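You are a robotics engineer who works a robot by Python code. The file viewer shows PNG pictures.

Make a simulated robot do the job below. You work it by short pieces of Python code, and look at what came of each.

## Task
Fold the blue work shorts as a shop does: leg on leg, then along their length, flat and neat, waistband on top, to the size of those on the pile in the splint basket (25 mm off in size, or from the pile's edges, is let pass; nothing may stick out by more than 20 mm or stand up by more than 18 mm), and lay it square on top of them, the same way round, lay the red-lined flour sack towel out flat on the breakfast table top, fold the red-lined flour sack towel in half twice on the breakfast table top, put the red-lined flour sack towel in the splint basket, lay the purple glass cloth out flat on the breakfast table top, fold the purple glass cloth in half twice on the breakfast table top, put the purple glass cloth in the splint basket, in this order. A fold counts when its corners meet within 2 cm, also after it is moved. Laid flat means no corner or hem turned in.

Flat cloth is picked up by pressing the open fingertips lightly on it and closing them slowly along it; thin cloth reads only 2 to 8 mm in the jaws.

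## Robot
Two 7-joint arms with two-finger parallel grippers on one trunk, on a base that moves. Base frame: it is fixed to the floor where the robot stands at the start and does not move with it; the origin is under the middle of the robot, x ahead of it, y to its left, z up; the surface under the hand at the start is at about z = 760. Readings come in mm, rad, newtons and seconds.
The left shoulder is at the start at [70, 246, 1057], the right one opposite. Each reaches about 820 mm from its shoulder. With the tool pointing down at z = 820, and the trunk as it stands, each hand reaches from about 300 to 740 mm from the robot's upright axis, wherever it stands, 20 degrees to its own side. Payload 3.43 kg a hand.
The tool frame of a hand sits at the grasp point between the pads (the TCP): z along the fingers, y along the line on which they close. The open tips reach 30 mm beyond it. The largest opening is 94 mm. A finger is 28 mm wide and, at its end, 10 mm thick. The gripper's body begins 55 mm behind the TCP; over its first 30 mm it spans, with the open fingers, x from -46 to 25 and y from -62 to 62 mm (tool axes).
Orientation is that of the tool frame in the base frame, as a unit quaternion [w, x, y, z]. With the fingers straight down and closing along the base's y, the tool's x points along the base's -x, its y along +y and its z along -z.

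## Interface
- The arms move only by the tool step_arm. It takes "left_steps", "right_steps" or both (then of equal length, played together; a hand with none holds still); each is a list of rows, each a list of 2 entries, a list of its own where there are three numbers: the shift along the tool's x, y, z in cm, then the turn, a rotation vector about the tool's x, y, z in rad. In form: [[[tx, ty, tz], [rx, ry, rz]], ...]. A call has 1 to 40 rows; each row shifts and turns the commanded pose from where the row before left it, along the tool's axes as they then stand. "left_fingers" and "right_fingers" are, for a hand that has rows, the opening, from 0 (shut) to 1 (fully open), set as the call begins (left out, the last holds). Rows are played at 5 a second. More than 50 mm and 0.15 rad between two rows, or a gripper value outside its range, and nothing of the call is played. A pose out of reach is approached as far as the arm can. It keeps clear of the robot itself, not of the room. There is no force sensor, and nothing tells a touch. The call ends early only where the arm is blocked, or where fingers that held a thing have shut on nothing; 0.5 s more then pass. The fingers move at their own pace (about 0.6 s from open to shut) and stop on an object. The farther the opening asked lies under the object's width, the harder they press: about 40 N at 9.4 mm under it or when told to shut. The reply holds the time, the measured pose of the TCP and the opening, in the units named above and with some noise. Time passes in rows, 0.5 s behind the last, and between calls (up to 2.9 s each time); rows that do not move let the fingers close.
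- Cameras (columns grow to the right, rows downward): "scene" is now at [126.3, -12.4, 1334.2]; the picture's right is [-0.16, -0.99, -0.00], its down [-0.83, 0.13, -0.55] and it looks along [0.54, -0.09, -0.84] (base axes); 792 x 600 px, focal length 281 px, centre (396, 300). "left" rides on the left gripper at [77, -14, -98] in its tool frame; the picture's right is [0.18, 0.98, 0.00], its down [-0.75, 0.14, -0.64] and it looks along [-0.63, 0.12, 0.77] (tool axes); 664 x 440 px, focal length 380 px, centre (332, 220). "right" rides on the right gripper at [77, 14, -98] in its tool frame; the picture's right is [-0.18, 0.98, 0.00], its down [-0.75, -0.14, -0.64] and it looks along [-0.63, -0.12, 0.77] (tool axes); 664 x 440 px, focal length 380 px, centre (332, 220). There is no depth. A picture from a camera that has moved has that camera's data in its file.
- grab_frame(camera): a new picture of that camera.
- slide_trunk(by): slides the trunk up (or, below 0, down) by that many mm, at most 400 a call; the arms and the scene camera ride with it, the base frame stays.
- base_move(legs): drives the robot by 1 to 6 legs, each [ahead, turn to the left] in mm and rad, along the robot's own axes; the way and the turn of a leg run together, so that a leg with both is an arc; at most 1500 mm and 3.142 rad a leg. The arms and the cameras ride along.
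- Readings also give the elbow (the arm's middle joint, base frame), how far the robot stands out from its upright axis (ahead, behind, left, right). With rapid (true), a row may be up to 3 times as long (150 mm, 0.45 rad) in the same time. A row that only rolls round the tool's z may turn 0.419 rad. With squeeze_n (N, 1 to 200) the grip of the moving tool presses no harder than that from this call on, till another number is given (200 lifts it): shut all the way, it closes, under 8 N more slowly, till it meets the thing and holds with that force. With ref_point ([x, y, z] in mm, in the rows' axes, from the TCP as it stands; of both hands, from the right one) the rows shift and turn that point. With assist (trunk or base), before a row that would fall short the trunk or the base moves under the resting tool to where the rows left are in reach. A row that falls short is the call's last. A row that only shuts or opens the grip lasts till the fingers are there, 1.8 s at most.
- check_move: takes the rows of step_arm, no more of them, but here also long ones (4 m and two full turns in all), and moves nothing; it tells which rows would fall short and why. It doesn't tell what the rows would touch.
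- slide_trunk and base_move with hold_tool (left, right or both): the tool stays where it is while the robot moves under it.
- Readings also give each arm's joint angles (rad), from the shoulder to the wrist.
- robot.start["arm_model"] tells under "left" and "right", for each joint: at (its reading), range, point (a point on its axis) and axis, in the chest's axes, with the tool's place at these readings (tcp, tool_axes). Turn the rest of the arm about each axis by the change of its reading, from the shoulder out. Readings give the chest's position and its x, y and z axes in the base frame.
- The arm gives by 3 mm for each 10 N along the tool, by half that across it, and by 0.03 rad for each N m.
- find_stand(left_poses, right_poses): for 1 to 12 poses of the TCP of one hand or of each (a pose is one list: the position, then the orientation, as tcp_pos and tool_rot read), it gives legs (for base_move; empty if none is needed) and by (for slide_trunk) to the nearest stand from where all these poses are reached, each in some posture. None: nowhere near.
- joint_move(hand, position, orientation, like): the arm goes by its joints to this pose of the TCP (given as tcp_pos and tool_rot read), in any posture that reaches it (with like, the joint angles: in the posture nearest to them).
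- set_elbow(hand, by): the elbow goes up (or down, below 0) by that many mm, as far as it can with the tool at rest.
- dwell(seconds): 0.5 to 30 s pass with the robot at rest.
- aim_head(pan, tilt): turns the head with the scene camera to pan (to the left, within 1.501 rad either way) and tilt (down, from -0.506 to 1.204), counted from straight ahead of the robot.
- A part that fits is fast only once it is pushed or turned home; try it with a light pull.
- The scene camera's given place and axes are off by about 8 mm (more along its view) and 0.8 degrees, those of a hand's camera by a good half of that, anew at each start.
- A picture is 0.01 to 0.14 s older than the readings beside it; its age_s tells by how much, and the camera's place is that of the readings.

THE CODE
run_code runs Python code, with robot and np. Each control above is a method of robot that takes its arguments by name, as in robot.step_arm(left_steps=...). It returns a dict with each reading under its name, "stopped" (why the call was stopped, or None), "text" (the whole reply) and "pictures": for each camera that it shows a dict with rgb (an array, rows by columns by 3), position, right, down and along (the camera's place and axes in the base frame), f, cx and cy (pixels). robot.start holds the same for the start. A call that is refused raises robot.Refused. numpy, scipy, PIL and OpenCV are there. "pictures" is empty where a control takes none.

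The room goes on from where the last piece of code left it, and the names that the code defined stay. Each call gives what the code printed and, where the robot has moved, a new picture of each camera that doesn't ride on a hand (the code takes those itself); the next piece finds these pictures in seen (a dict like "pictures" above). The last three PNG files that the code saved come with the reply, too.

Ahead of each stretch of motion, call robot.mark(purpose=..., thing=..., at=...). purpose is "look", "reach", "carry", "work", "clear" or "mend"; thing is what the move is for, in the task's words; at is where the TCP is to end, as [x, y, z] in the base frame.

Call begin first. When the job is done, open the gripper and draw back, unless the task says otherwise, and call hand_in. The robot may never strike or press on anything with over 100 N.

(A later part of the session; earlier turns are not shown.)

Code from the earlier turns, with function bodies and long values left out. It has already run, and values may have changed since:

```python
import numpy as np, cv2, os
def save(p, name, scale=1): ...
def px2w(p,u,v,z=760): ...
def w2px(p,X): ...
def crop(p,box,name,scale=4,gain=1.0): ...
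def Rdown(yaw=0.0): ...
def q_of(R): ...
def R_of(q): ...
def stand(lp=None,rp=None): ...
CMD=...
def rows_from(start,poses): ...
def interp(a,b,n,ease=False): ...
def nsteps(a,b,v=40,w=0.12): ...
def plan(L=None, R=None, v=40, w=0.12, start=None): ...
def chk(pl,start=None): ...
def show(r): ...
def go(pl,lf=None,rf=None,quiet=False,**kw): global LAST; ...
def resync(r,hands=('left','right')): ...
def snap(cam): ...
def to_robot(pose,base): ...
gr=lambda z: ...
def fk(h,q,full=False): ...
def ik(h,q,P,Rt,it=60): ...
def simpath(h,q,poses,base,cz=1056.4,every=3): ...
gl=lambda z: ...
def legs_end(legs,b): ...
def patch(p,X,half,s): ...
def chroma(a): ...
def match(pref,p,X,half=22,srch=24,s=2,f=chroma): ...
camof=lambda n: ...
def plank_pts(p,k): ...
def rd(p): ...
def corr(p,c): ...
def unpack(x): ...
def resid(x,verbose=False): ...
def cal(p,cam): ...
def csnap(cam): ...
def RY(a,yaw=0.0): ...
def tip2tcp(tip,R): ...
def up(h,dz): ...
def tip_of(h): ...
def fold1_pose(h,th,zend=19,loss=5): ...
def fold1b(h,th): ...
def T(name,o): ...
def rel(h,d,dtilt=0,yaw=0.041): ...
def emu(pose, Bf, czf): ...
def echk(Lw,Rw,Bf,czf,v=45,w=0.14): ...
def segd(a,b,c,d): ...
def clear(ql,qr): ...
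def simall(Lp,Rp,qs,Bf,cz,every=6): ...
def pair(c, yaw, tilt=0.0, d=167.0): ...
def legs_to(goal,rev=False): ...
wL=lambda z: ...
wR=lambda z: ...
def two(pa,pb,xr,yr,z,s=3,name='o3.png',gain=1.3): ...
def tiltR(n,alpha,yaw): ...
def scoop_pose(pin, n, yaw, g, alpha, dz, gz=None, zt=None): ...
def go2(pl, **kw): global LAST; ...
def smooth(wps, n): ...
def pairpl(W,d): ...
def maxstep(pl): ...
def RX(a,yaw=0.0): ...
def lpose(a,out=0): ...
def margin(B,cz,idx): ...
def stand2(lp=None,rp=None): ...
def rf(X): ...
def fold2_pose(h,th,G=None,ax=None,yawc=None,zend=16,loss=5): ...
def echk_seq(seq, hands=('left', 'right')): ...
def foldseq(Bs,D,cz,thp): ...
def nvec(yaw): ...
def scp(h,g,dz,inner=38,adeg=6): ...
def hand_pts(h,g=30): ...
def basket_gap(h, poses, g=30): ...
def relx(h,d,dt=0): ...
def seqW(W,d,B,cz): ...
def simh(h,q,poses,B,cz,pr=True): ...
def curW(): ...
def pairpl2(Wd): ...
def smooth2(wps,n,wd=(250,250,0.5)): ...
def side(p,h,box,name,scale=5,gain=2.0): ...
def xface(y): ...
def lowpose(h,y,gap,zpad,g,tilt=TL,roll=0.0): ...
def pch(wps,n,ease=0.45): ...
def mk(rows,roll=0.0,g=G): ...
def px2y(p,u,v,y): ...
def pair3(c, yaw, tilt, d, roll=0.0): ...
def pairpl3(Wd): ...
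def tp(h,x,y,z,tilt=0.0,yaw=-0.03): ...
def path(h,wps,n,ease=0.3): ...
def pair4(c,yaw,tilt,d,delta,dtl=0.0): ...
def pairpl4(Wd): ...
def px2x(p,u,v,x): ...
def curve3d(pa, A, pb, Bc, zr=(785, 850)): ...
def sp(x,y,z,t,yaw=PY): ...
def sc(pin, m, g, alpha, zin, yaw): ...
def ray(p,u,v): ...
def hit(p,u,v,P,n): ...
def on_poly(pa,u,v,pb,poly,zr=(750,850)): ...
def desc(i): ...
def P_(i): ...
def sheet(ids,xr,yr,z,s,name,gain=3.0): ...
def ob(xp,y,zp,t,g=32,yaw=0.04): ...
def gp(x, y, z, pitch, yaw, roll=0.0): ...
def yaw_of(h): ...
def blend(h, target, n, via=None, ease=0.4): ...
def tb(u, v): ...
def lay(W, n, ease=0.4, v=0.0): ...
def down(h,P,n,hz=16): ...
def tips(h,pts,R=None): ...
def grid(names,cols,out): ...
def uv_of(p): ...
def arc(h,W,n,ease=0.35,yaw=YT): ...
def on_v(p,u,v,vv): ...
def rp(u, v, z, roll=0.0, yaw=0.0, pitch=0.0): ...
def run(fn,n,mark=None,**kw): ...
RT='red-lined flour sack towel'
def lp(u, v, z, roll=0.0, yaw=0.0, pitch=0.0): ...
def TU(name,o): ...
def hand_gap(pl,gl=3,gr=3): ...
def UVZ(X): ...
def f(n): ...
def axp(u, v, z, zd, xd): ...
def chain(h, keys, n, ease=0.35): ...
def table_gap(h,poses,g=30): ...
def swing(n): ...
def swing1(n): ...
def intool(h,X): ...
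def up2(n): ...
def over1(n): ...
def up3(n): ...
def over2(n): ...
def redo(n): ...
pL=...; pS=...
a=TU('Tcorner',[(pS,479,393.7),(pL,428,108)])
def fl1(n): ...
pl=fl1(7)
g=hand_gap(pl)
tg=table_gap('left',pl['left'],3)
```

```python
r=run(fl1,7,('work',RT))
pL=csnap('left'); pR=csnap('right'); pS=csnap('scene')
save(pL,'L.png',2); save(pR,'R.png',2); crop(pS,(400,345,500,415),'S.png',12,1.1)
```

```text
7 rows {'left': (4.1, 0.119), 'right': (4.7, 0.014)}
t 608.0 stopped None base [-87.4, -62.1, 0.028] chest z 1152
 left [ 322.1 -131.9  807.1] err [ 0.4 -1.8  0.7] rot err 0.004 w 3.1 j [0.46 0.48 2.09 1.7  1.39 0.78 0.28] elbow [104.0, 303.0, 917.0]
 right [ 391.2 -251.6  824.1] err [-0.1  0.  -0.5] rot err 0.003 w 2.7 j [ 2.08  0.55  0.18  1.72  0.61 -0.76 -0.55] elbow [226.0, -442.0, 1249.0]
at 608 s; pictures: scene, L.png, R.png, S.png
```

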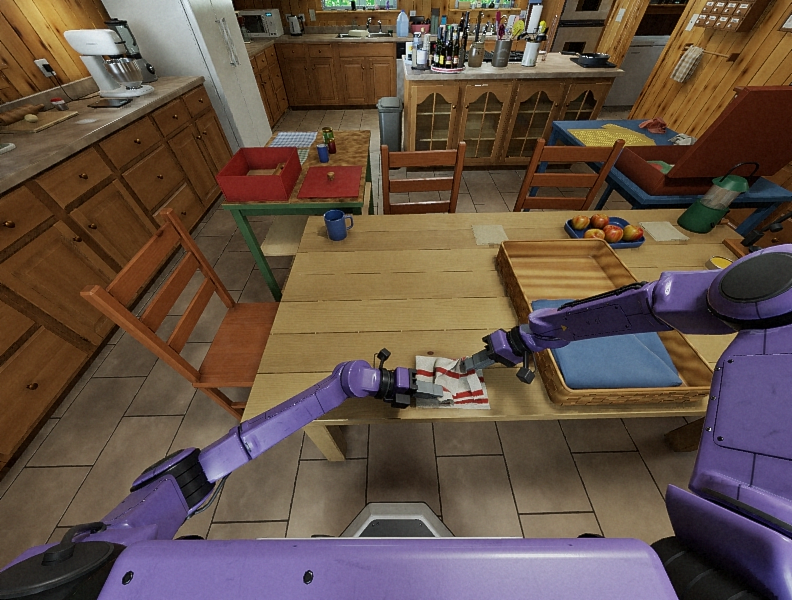

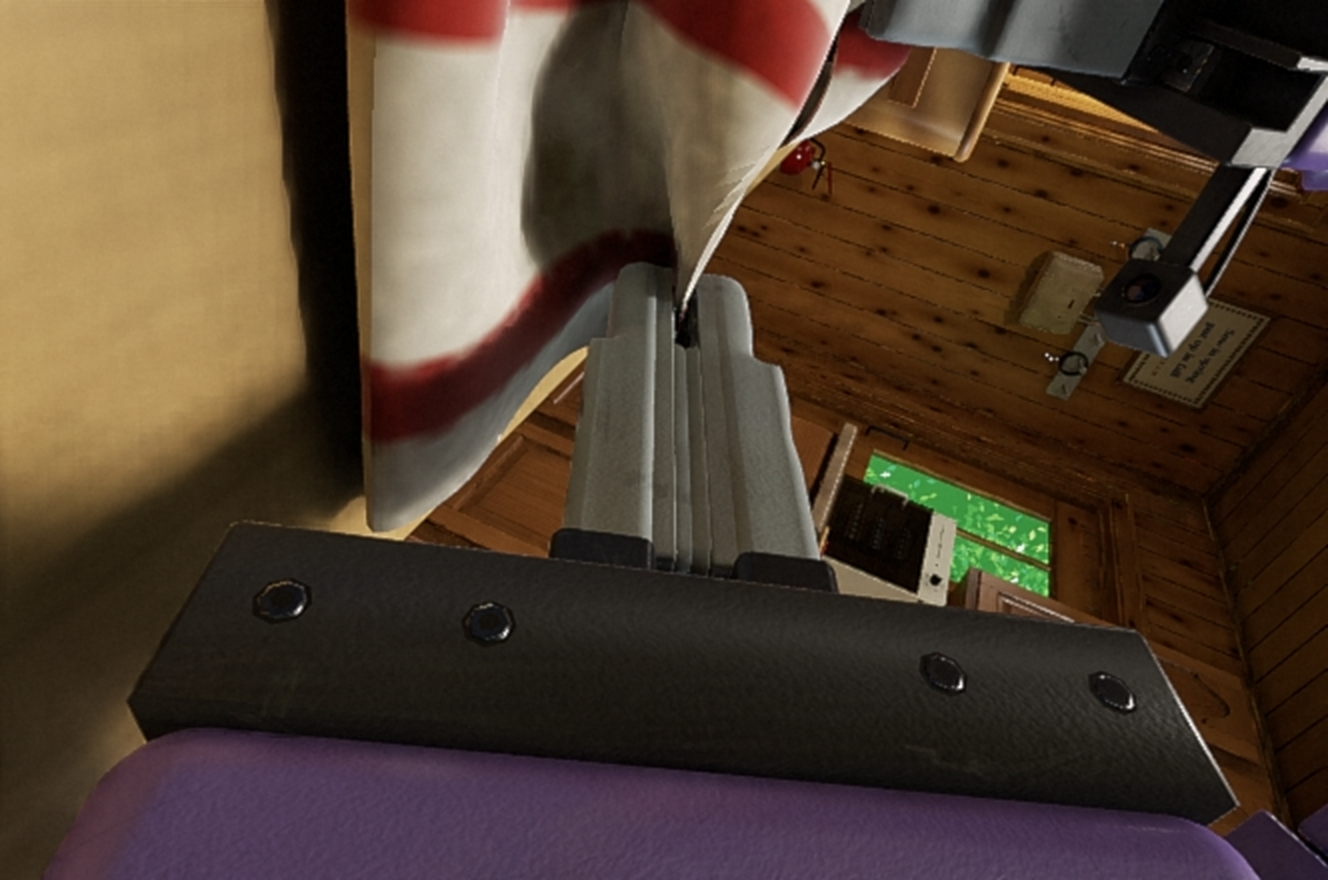

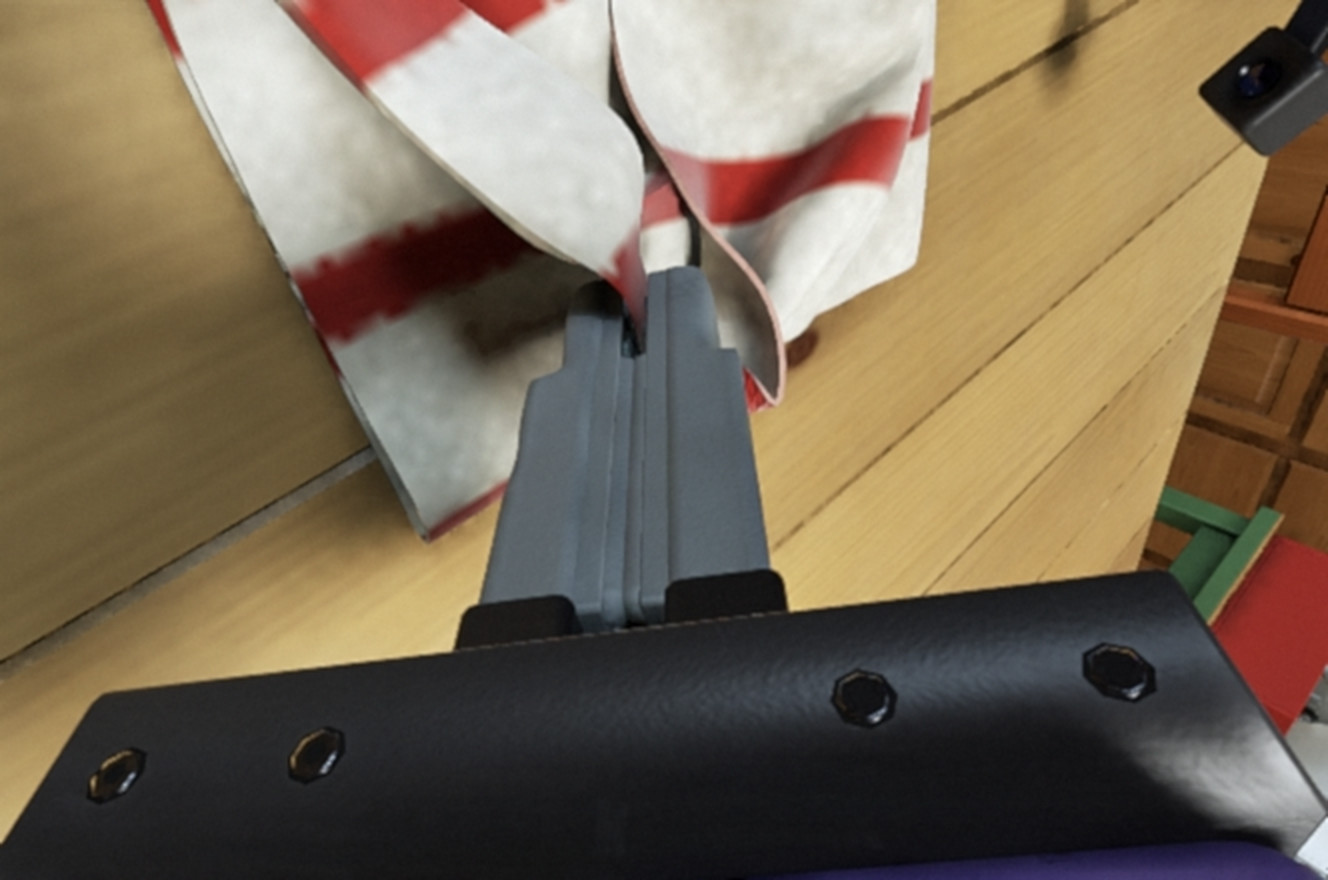

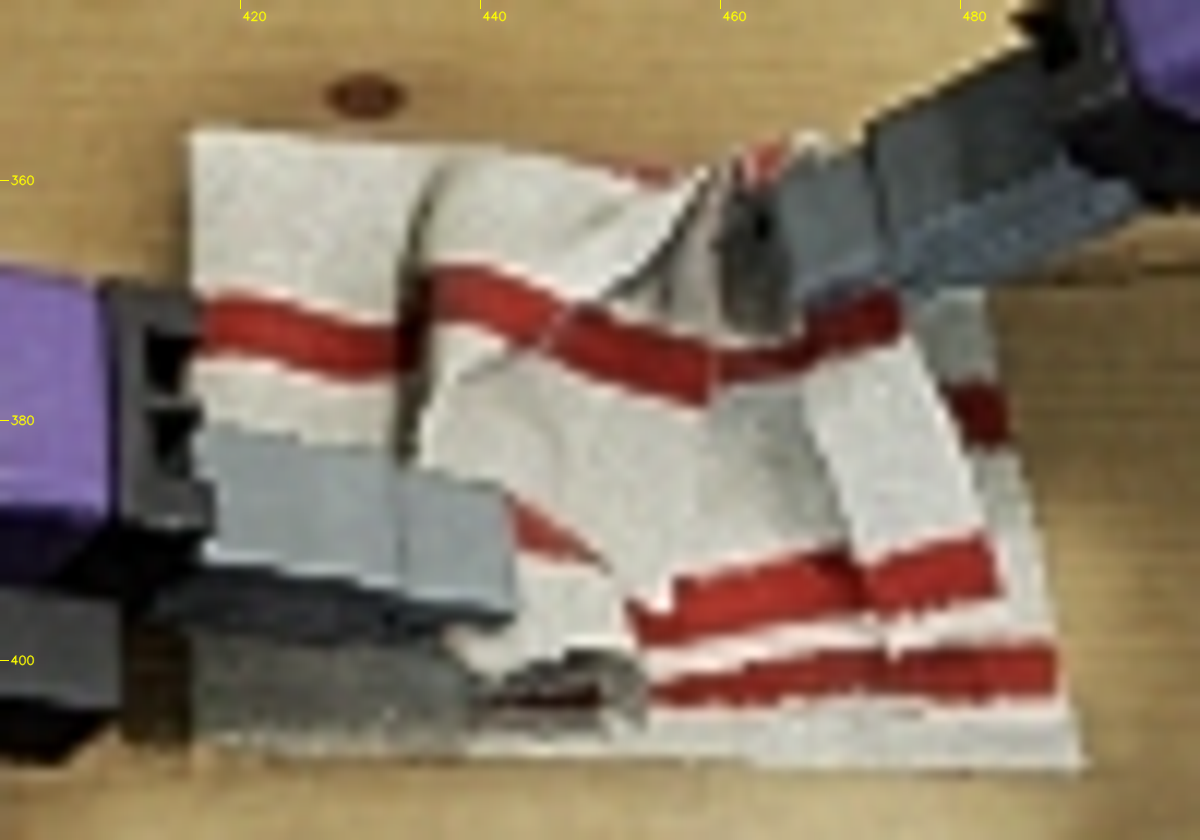

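```python
poly=[(453.5,405),(453,397),(456,392),(458,385),(459.3,377),(459.3,368),(459,360),(461,358)]
for px in [(306,0),(310,35),(325,70),(337,90),(357,117),(380,142),(389,170),(390,200)]:
    X,e=on_poly(pR,*px,pS,poly,(760,850)); print(px,np.round([*uv_of(X),X[2]]),e)
crop(pS,(430,380,470,412),'S.png',28,1.0); crop(pL,(320,0,470,170),'Lc.png',6,1.0)
```

```text
(306, 0) [  63. -105.  767.] 0.0
(310, 35) [  74. -110.  772.] 0.1
(325, 70) [  85. -113.  782.] 0.1
(337, 90) [  92. -114.  788.] 0.1
(357, 117) [ 101. -114.  798.] 0.1
(380, 142) [ 109. -114.  808.] 0.1
(389, 170) [ 121. -114.  812.] 0.1
(390, 200) [ 130. -120.  818.] 0.7
at 608 s; pictures: S.png, Lc.png
```

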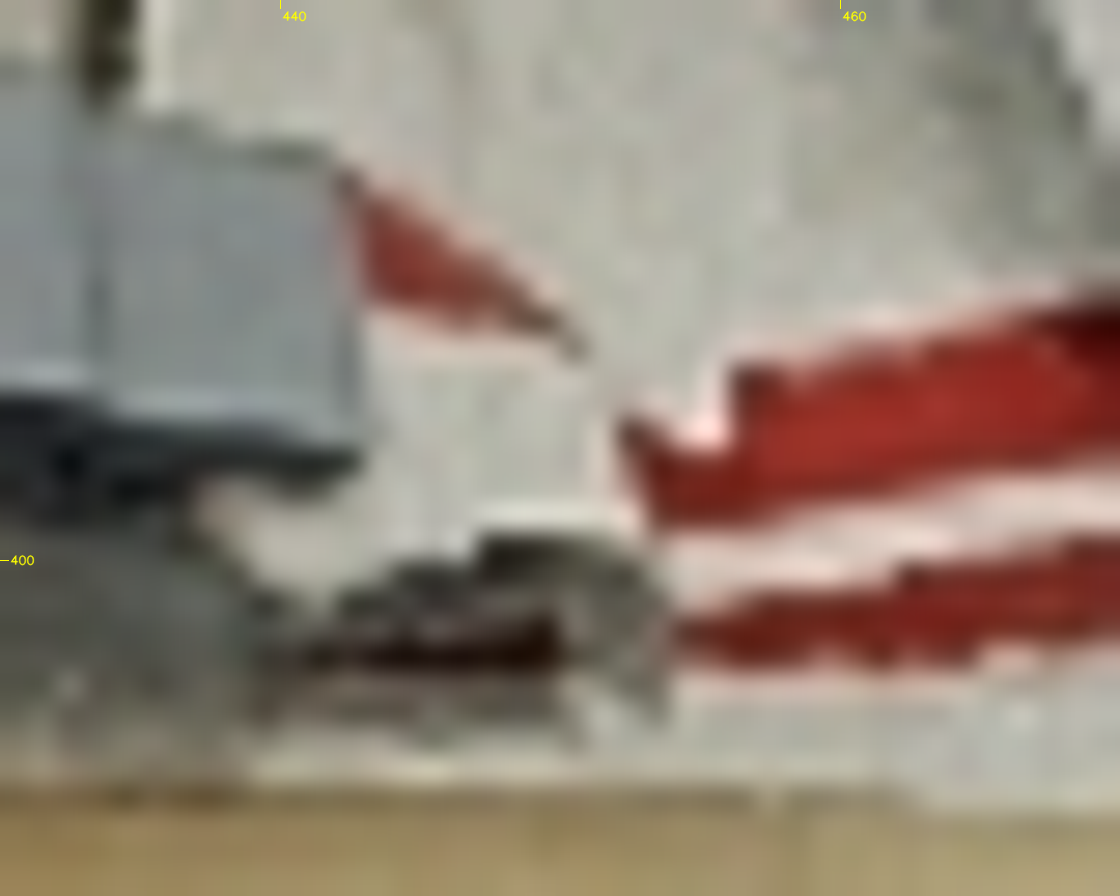

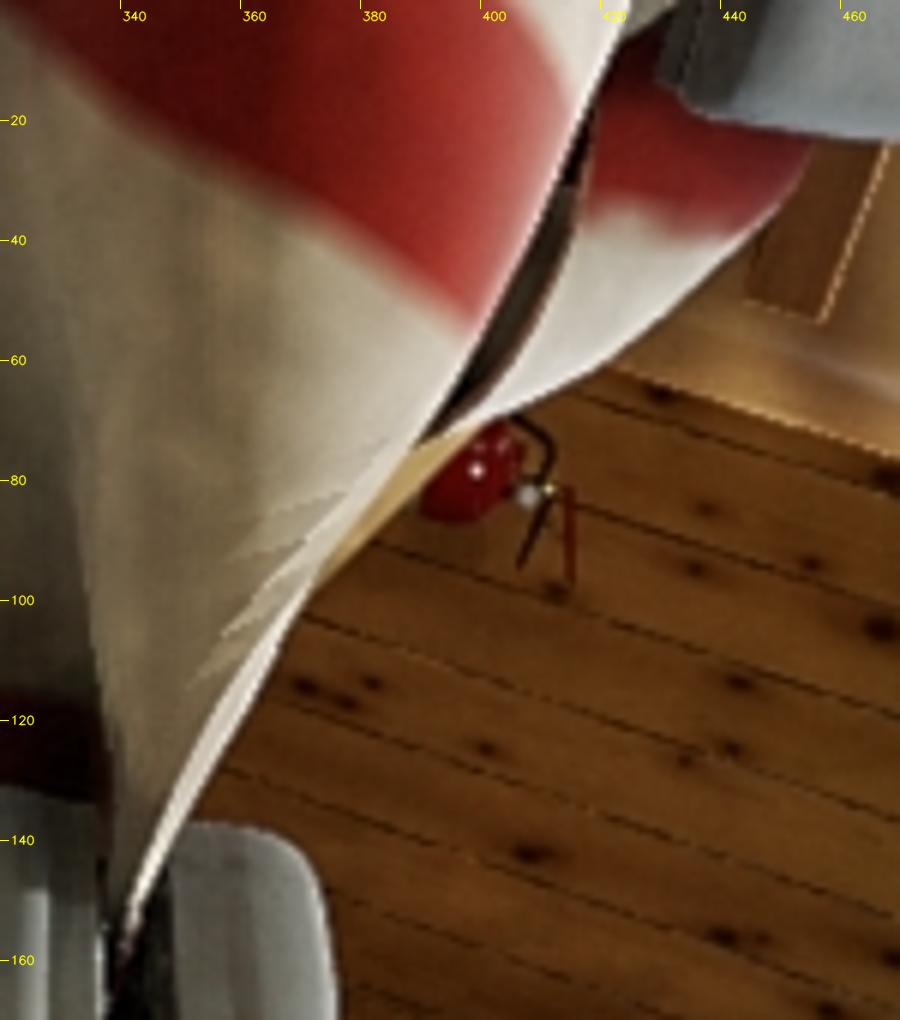

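```python
r=run(lambda n:{'right':chain('right',[(1,rp(110,-129,801,0.72,0))],n),'left':chain('left',[(1,lp(46,-52,784,-1.0,0,0))],n)},3,('work',RT))
P0=CMD['left']
def off(n):
    a=(P0[0]+np.array([0,0,4.]),P0[1]); b=(P0[0]+P0[1].apply([0,0,-22.])+[0,0,8.],P0[1])
    return {'left':chain('left',[(0.25,a),(0.65,b),(1,lp(44,-28,830,-0.8,0,0))],n)}
print(table_gap('left',off(8)['left'],20))
r=run(off,8,('clear',RT),lf=20/94,squeeze_n=200)
pL=csnap('left'); pR=csnap('right'); pS=csnap('scene')
save(pL,'L.png',2); save(pR,'R.png',2); crop(pS,(400,345,500,415),'S.png',12,1.1)
```

```text
3 rows {'right': (3.2, 0.0), 'left': (3.3, 0.071)}
t 609.1 stopped None base [-87.4, -62.1, 0.028] chest z 1152
 left [ 321.1 -125.7  801.3] err [-0.3 -1.1  1.1] rot err 0.003 w 3.1 j [0.56 0.5  1.99 1.75 1.15 0.83 0.55] elbow [125.0, 311.0, 934.0]
 right [ 391.4 -243.8  823.6] err [ 0.5 -0.2  0. ] rot err 0.003 w 2.7 j [ 2.07  0.54  0.19  1.72  0.62 -0.74 -0.55] elbow [228.0, -439.0, 1248.0]
9.9
8 rows {'left': (10.9, 0.078)}
t 611.1 stopped None base [-87.4, -62.1, 0.028] chest z 1152
 left [ 318.  -105.9  851.8] err [-0.5 -1.4  0.9] rot err 0.006 w 20.1 j [0.75 0.57 1.94 1.92 0.93 1.08 0.83] elbow [157.0, 328.0, 971.0]
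 right [ 391.4 -243.8  823.6] err [ 0.5 -0.2  0. ] rot err 0.003 w 2.7 j [ 2.07  0.54  0.19  1.72  0.62 -0.74 -0.55] elbow [228.0, -439.0, 1248.0]
at 611 s; pictures: scene, L.png, R.png, S.png
```

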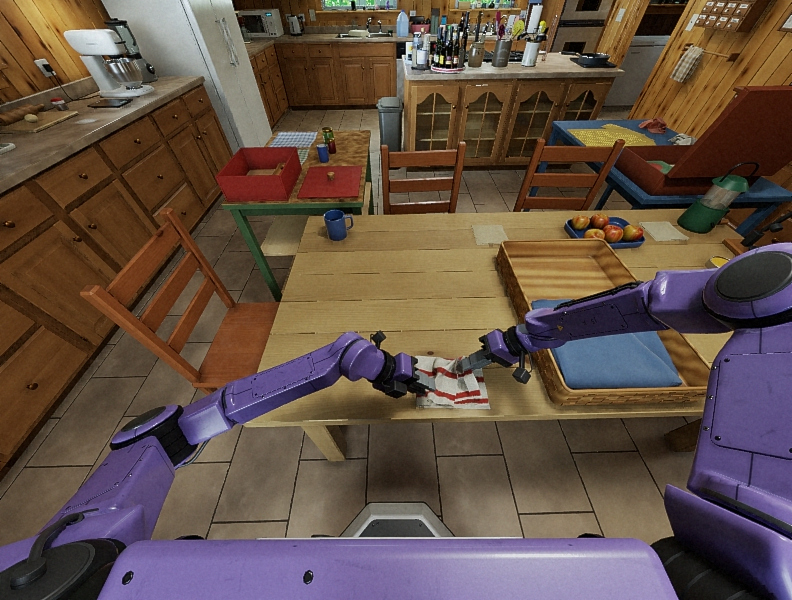

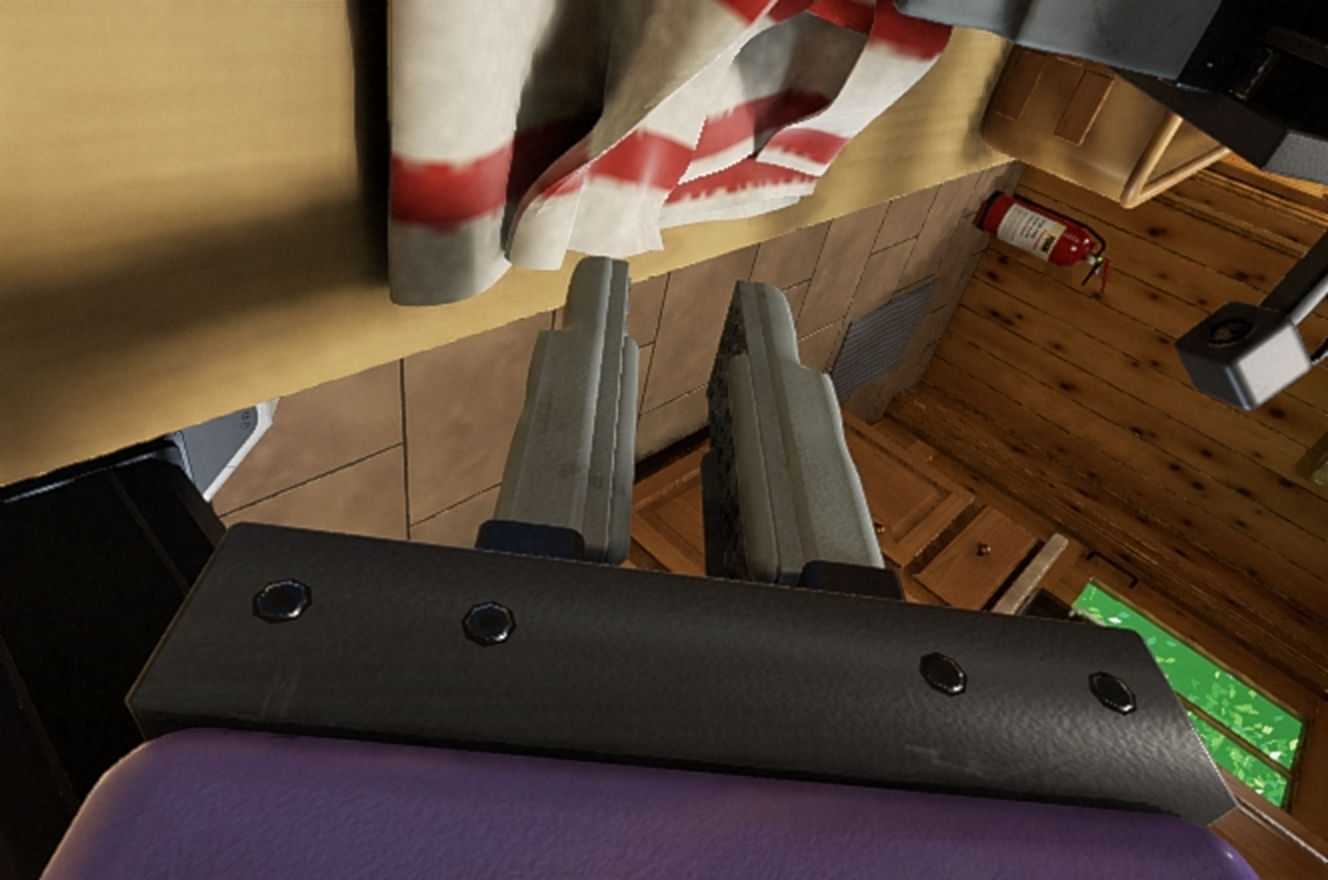

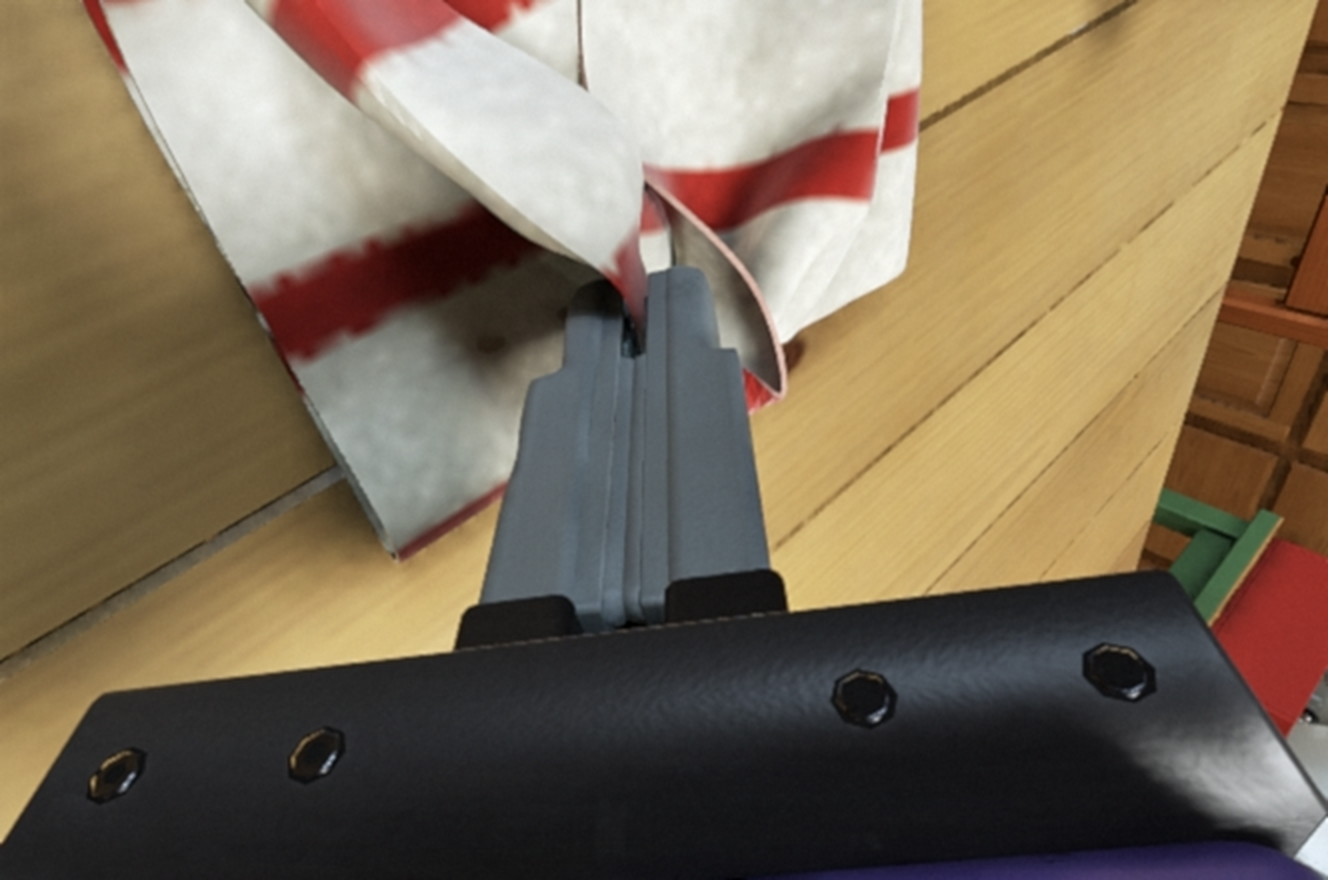

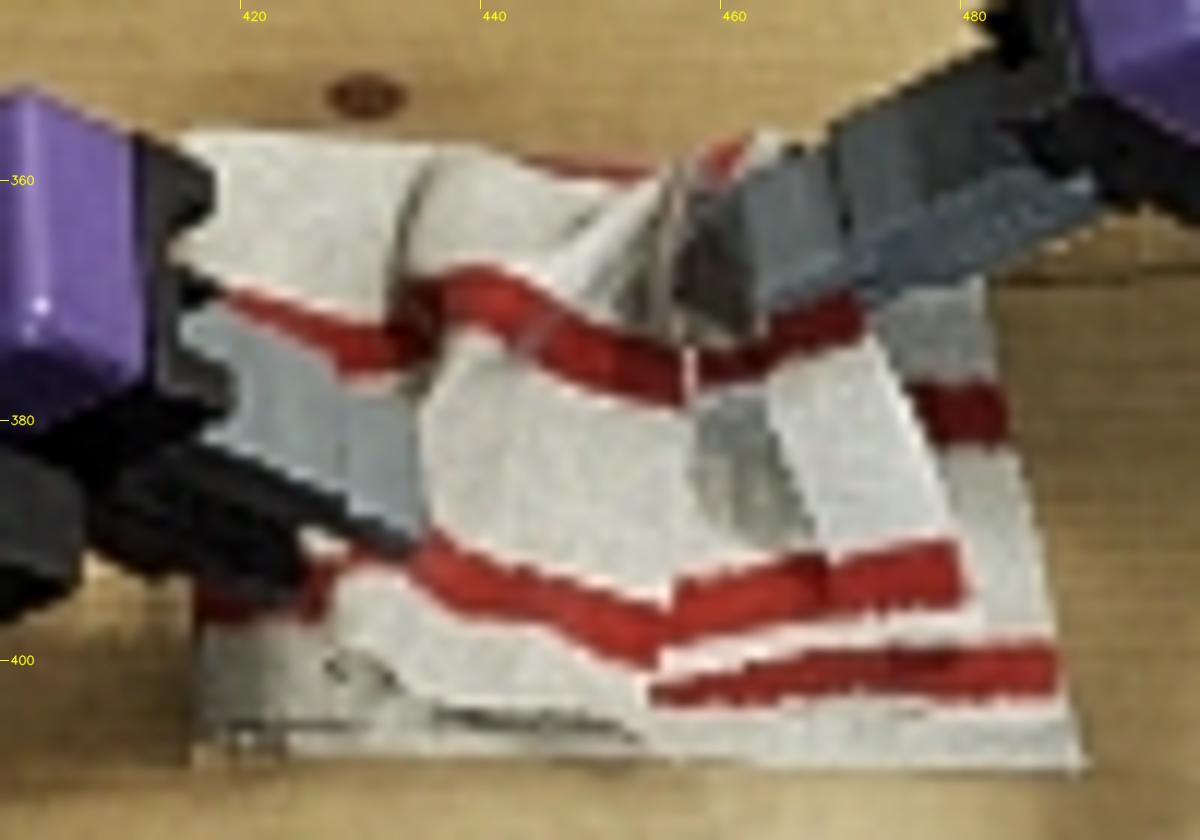

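```python
r=run(lambda n:{'right':chain('right',[(0.55,rp(110,-150,789,0.75,0)),(1,rp(111,-165,779,0.78,0))],n)},6,('work',RT))
print(basket_gap('right',[CMD['right']],3))
pL=csnap('left'); pR=csnap('right'); pS=csnap('scene')
crop(pL,(180,0,600,200),'L.png',3,1.0); save(pR,'R.png',2); crop(pS,(400,345,500,415),'S.png',12,1.1)
```

```text
6 rows {'right': (8.7, 0.012)}
t 612.8 stopped None base [-87.4, -62.1, 0.028] chest z 1152
 left [ 318.1 -106.1  851.9] err [-0.4 -1.6  1. ] rot err 0.006 w 20.1 j [0.75 0.57 1.94 1.92 0.93 1.08 0.82] elbow [157.0, 328.0, 971.0]
 right [ 394.1 -280.9  799.9] err [ 0.5 -0.  -0.4] rot err 0.006 w 2.7 j [ 1.97  0.63  0.2   1.6   0.62 -0.86 -0.58] elbow [224.0, -461.0, 1217.0]
(np.float64(28.5), np.float64(772.3))
at 613 s; pictures: scene, L.png, R.png, S.png
```

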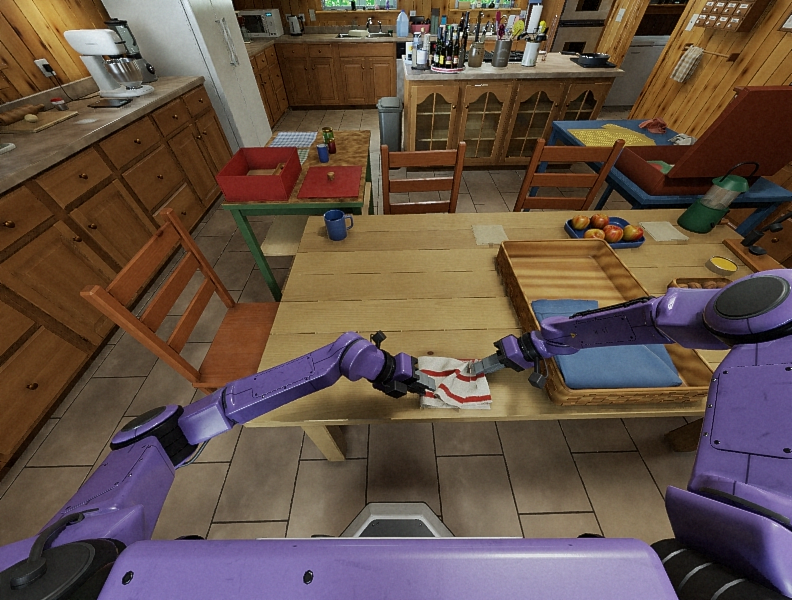

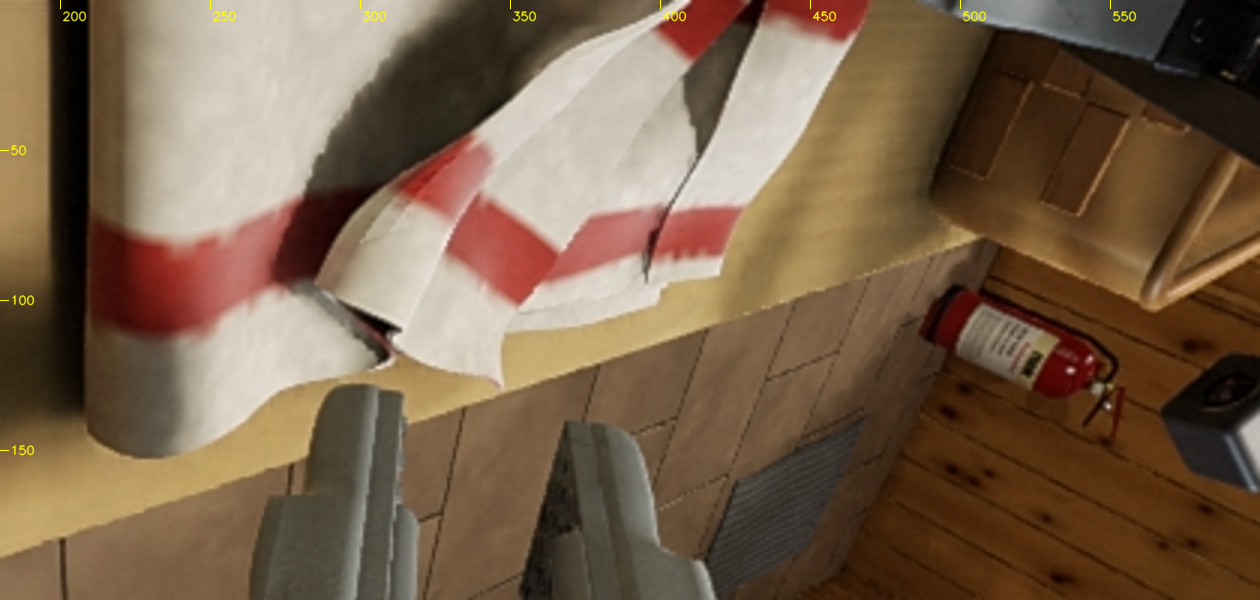

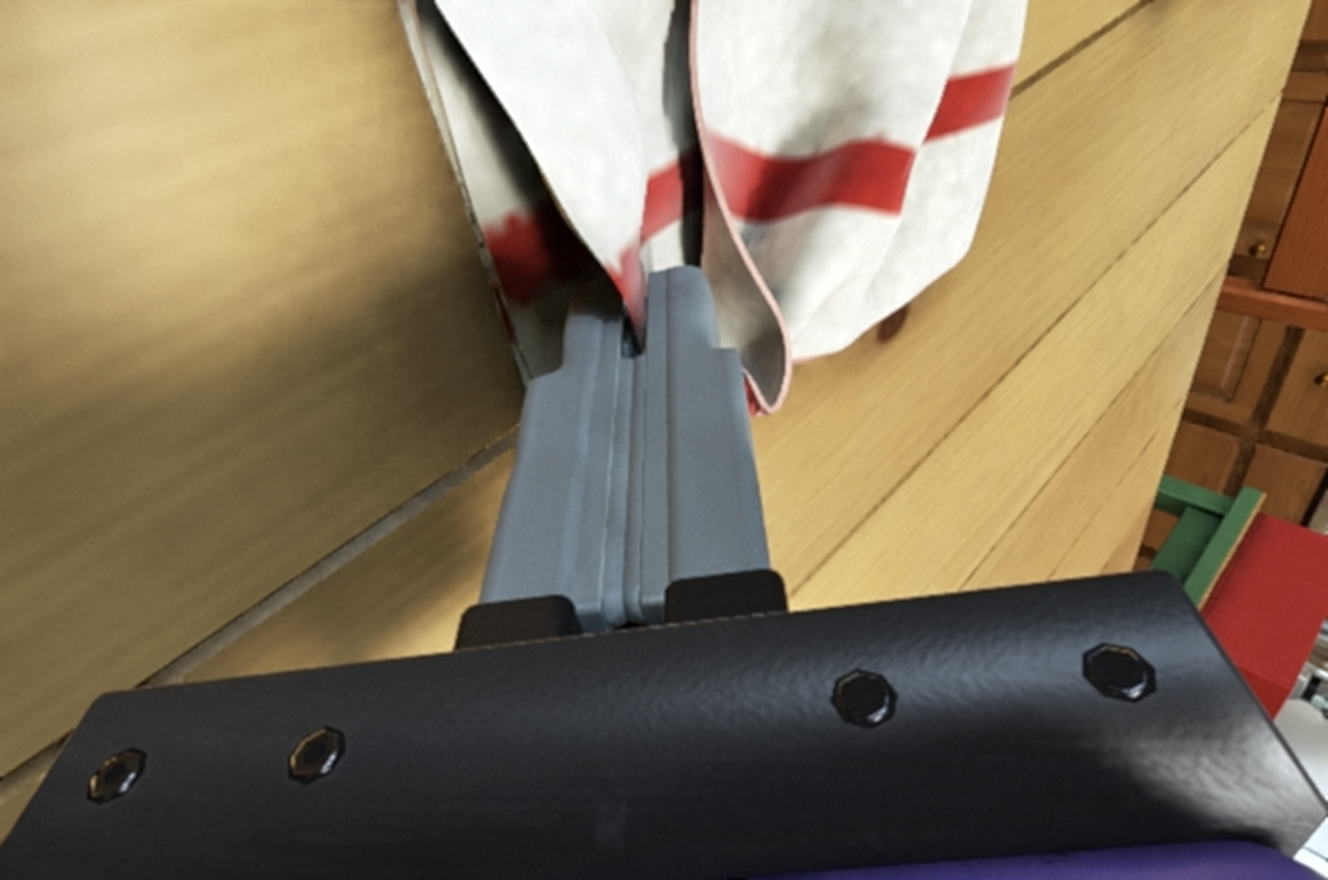

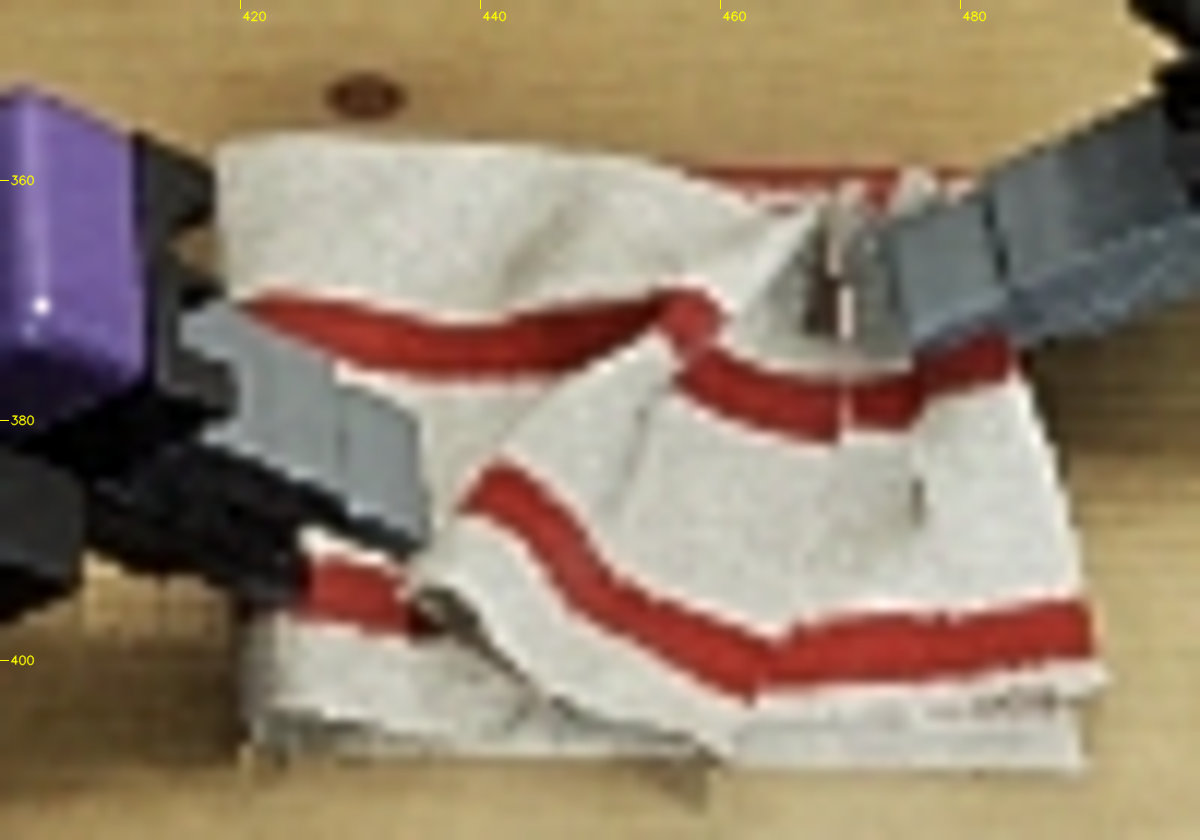

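```python
TU('Tcorner',[(pS,492.3,402.3),(pL,420,91.5)])
TU('Bcorner',[(pS,460.5,408),(pL,347,129)])
TU('R bottom',[(pS,490.3,409),(pL,399,101)])
TU('pleat near',[(pS,434.5,394.3),(pL,286,96)])
TU('roll near',[(pS,420.3,404.5),(pL,209,144)])
print('far roll',np.round(uv_of(px2w(pS,418,358.5,772))))
poly=[(209,144),(215,150),(235,153),(255,147),(270,131),(290,126),(310,122)]
for px in [(421,404.5),(424,404.5),(428,405.5),(434,406.5),(440,407)]:
    X,e=on_poly(pS,*px,pL,poly,(755,830)); print(px,np.round([*uv_of(X),X[2]]),e)
TU('rib end',[(pS,473,360.5),(pR,385,206)])
crop(pS,(412,385,470,415),'S.png',20,1.1)
```

```text
Tcorner [  28.8 -186.4  774.3] [0.2 0.2]
Bcorner [  16.2 -106.1  775. ] [0.5 0.5]
R bottom [  16.9 -181.5  762.3] [0.4 0.4]
pleat near [ 49.7 -46.6 778.8] [0.7 0.7]
roll near [ 28.3  -9.8 770.1] [1.1 1.1]
far roll [155. -14.]
(421, 404.5) [ 26. -12. 776.] 0.3
(424, 404.5) [ 25. -19. 779.] 0.4
(428, 405.5) [ 24. -29. 776.] 0.1
(434, 406.5) [ 24. -44. 769.] 0.2
(440, 407) [ 23. -59. 766.] 0.2
rib end [ 130.5 -154.8  797.6] [0.5 0.5]
at 613 s; pictures: S.png
```

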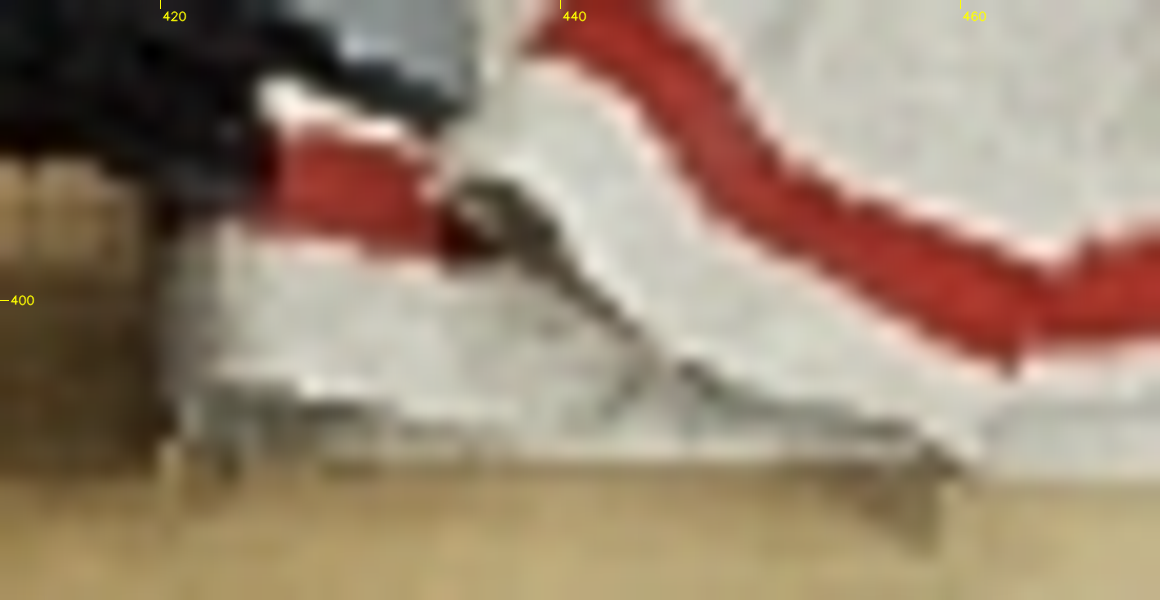

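```python
def pin(n): return {'left':chain('left',[(0.7,lp(37,-33,785,-0.55,0,0)),(1,lp(37,-28,767.5,-0.5,0,0))],n)}
r=run(pin,7,('work',RT),lf=0.0,squeeze_n=30)
pL=csnap('left'); pR=csnap('right'); pS=csnap('scene')
save(pL,'L.png',2); crop(pS,(400,345,500,415),'S.png',12,1.1)
```

```text
7 rows {'left': (9.9, 0.061)}
t 614.5 stopped None base [-87.4, -62.1, 0.028] chest z 1152
 left [ 311.8 -113.5  796.1] err [-0.  -1.6  2.3] rot err 0.005 w 0.0 j [0.88 0.44 1.74 1.79 0.71 1.27 0.94] elbow [188.0, 292.0, 980.9]
 right [ 393.9 -280.6  800.2] err [ 0.3  0.3 -0.1] rot err 0.008 w 2.7 j [ 1.97  0.63  0.2   1.6   0.62 -0.86 -0.58] elbow [224.0, -461.0, 1218.0]
at 615 s; pictures: scene, L.png, S.png
```

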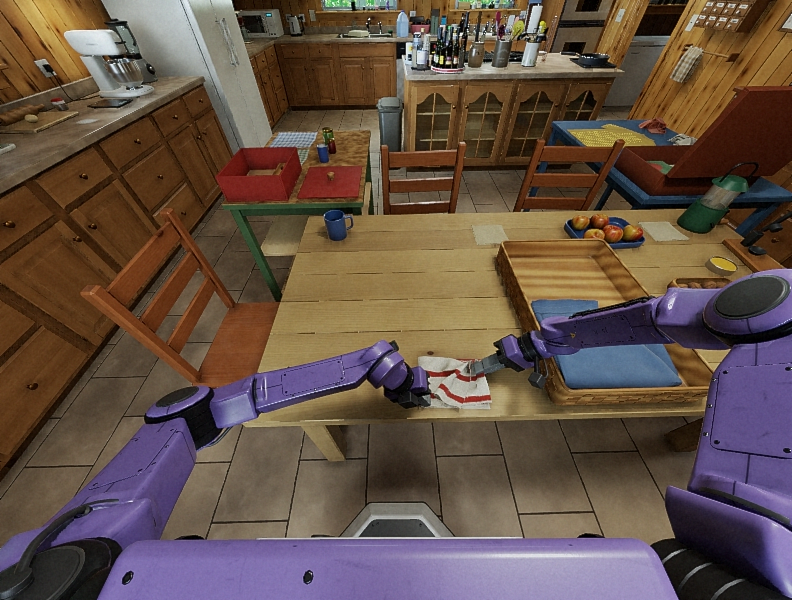

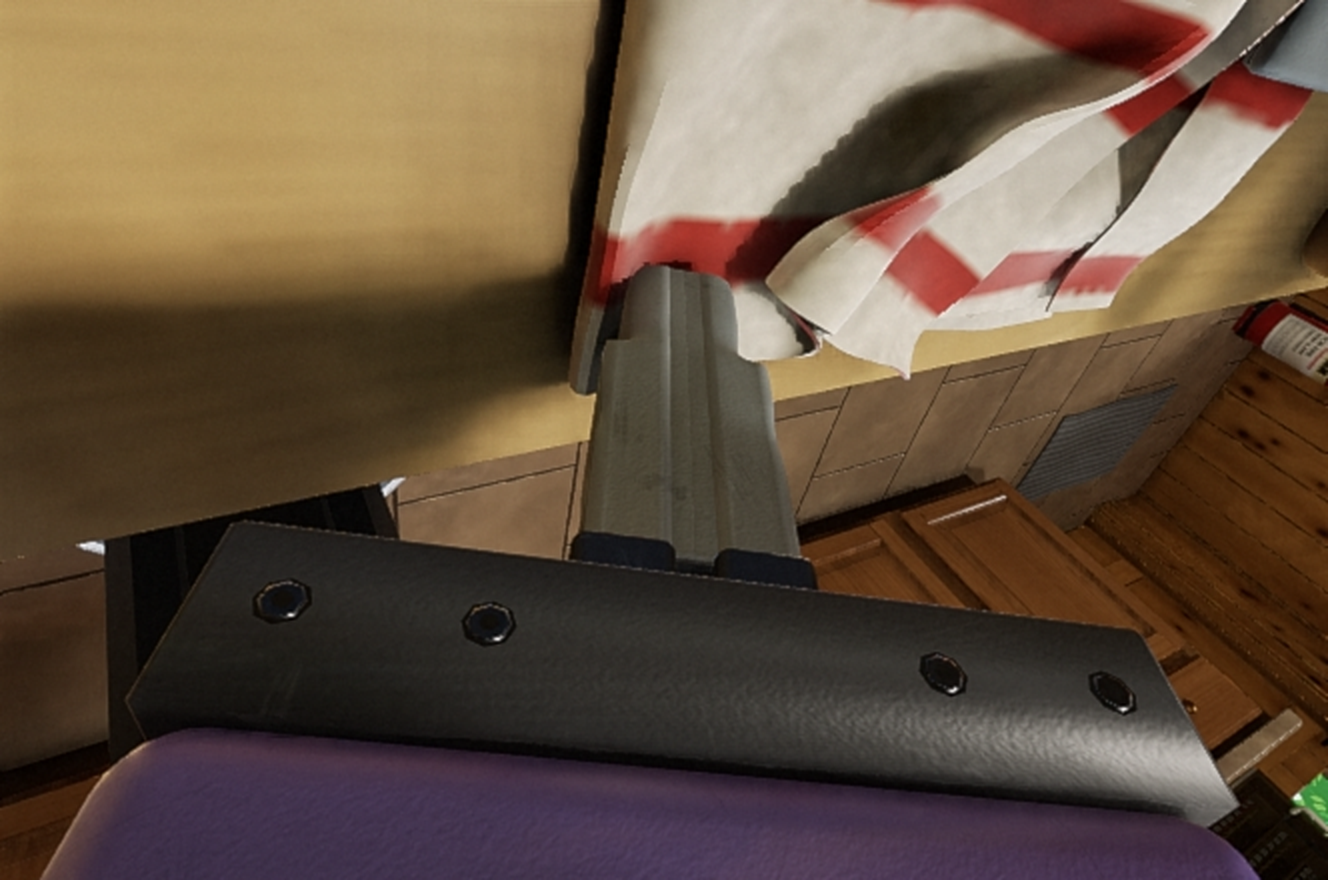

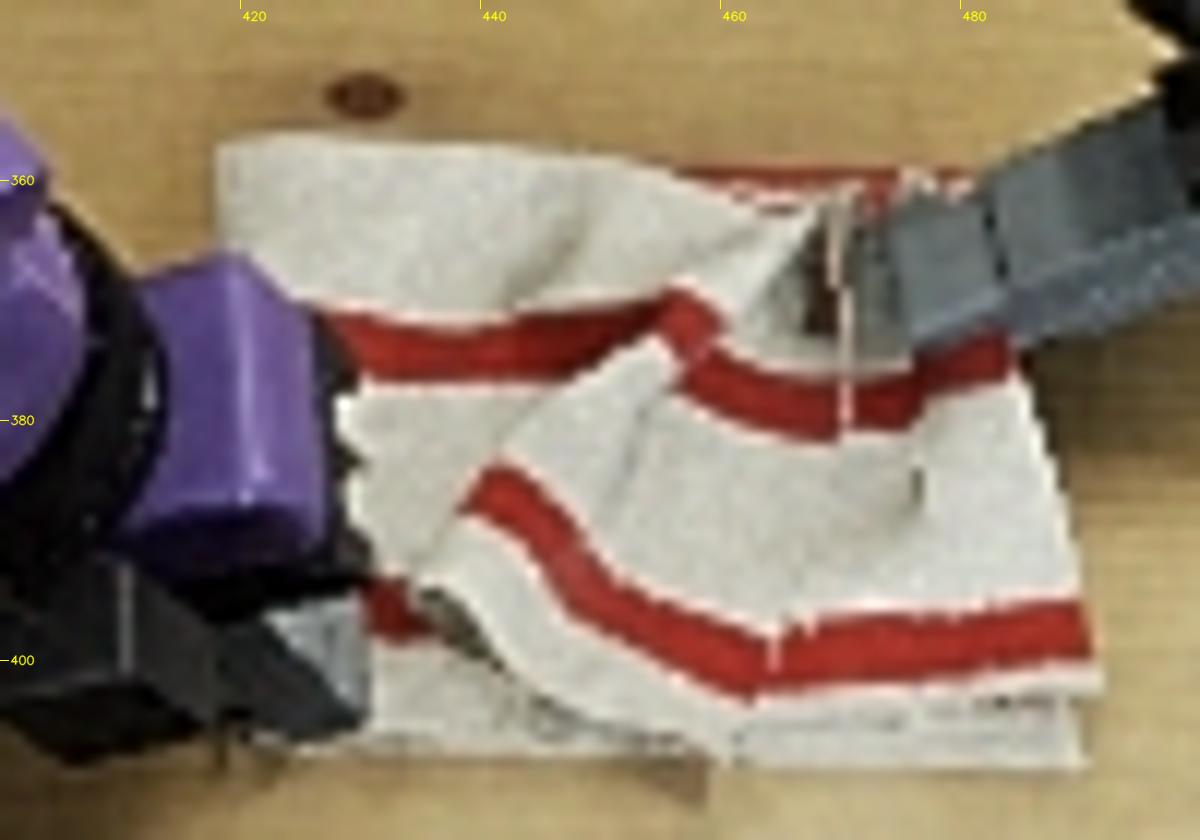

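```python
P0=CMD['right']
def offr(n):
    a=(P0[0]+P0[1].apply([0,0,-6.])+[0,0,2.],P0[1]); b=(P0[0]+P0[1].apply([0,0,-26.])+[0,0,2.],P0[1])
    return {'right':chain('right',[(0.15,a),(0.38,b),(0.68,rp(80,-165,818,0.55,-0.15)),(1,rp(41,-108,797,0.3,-0.37))],n),'left':[CMD['left']]*n}
pl=offr(12); print(hand_gap(pl,0,16),basket_gap('right',pl['right'],16),table_gap('right',pl['right'],16))
r=run(lambda n:{'right':offr(n)['right']},12,('work',RT),rf=16/94,squeeze_n=200)
pL=csnap('left'); pR=csnap('right'); pS=csnap('scene')
crop(pL,(260,0,664,220),'L.png',3,1.0); save(pR,'R.png',2); crop(pS,(400,345,500,415),'S.png',12,1.1)
```

```text
[130. 133. 138. 146. 147. 138. 126. 113. 100.  80.  58.  37.] (np.float64(13.4), np.float64(770.0)) 10.0
12 rows {'right': (19.9, 0.094)}
t 617.6 stopped None base [-87.4, -62.1, 0.028] chest z 1152
 left [ 311.9 -113.4  796.1] err [ 0.1 -1.5  2.3] rot err 0.005 w 0.0 j [0.88 0.44 1.74 1.79 0.71 1.27 0.94] elbow [188.0, 291.0, 981.0]
 right [ 320.2 -215.6  825.1] err [-0.3 -0.7 -0.6] rot err 0.003 w 15.6 j [ 2.3   0.1   0.11  2.09  0.67 -0.31 -0.14] elbow [224.0, -321.0, 1324.0]
at 618 s; pictures: scene, L.png, R.png, S.png
```

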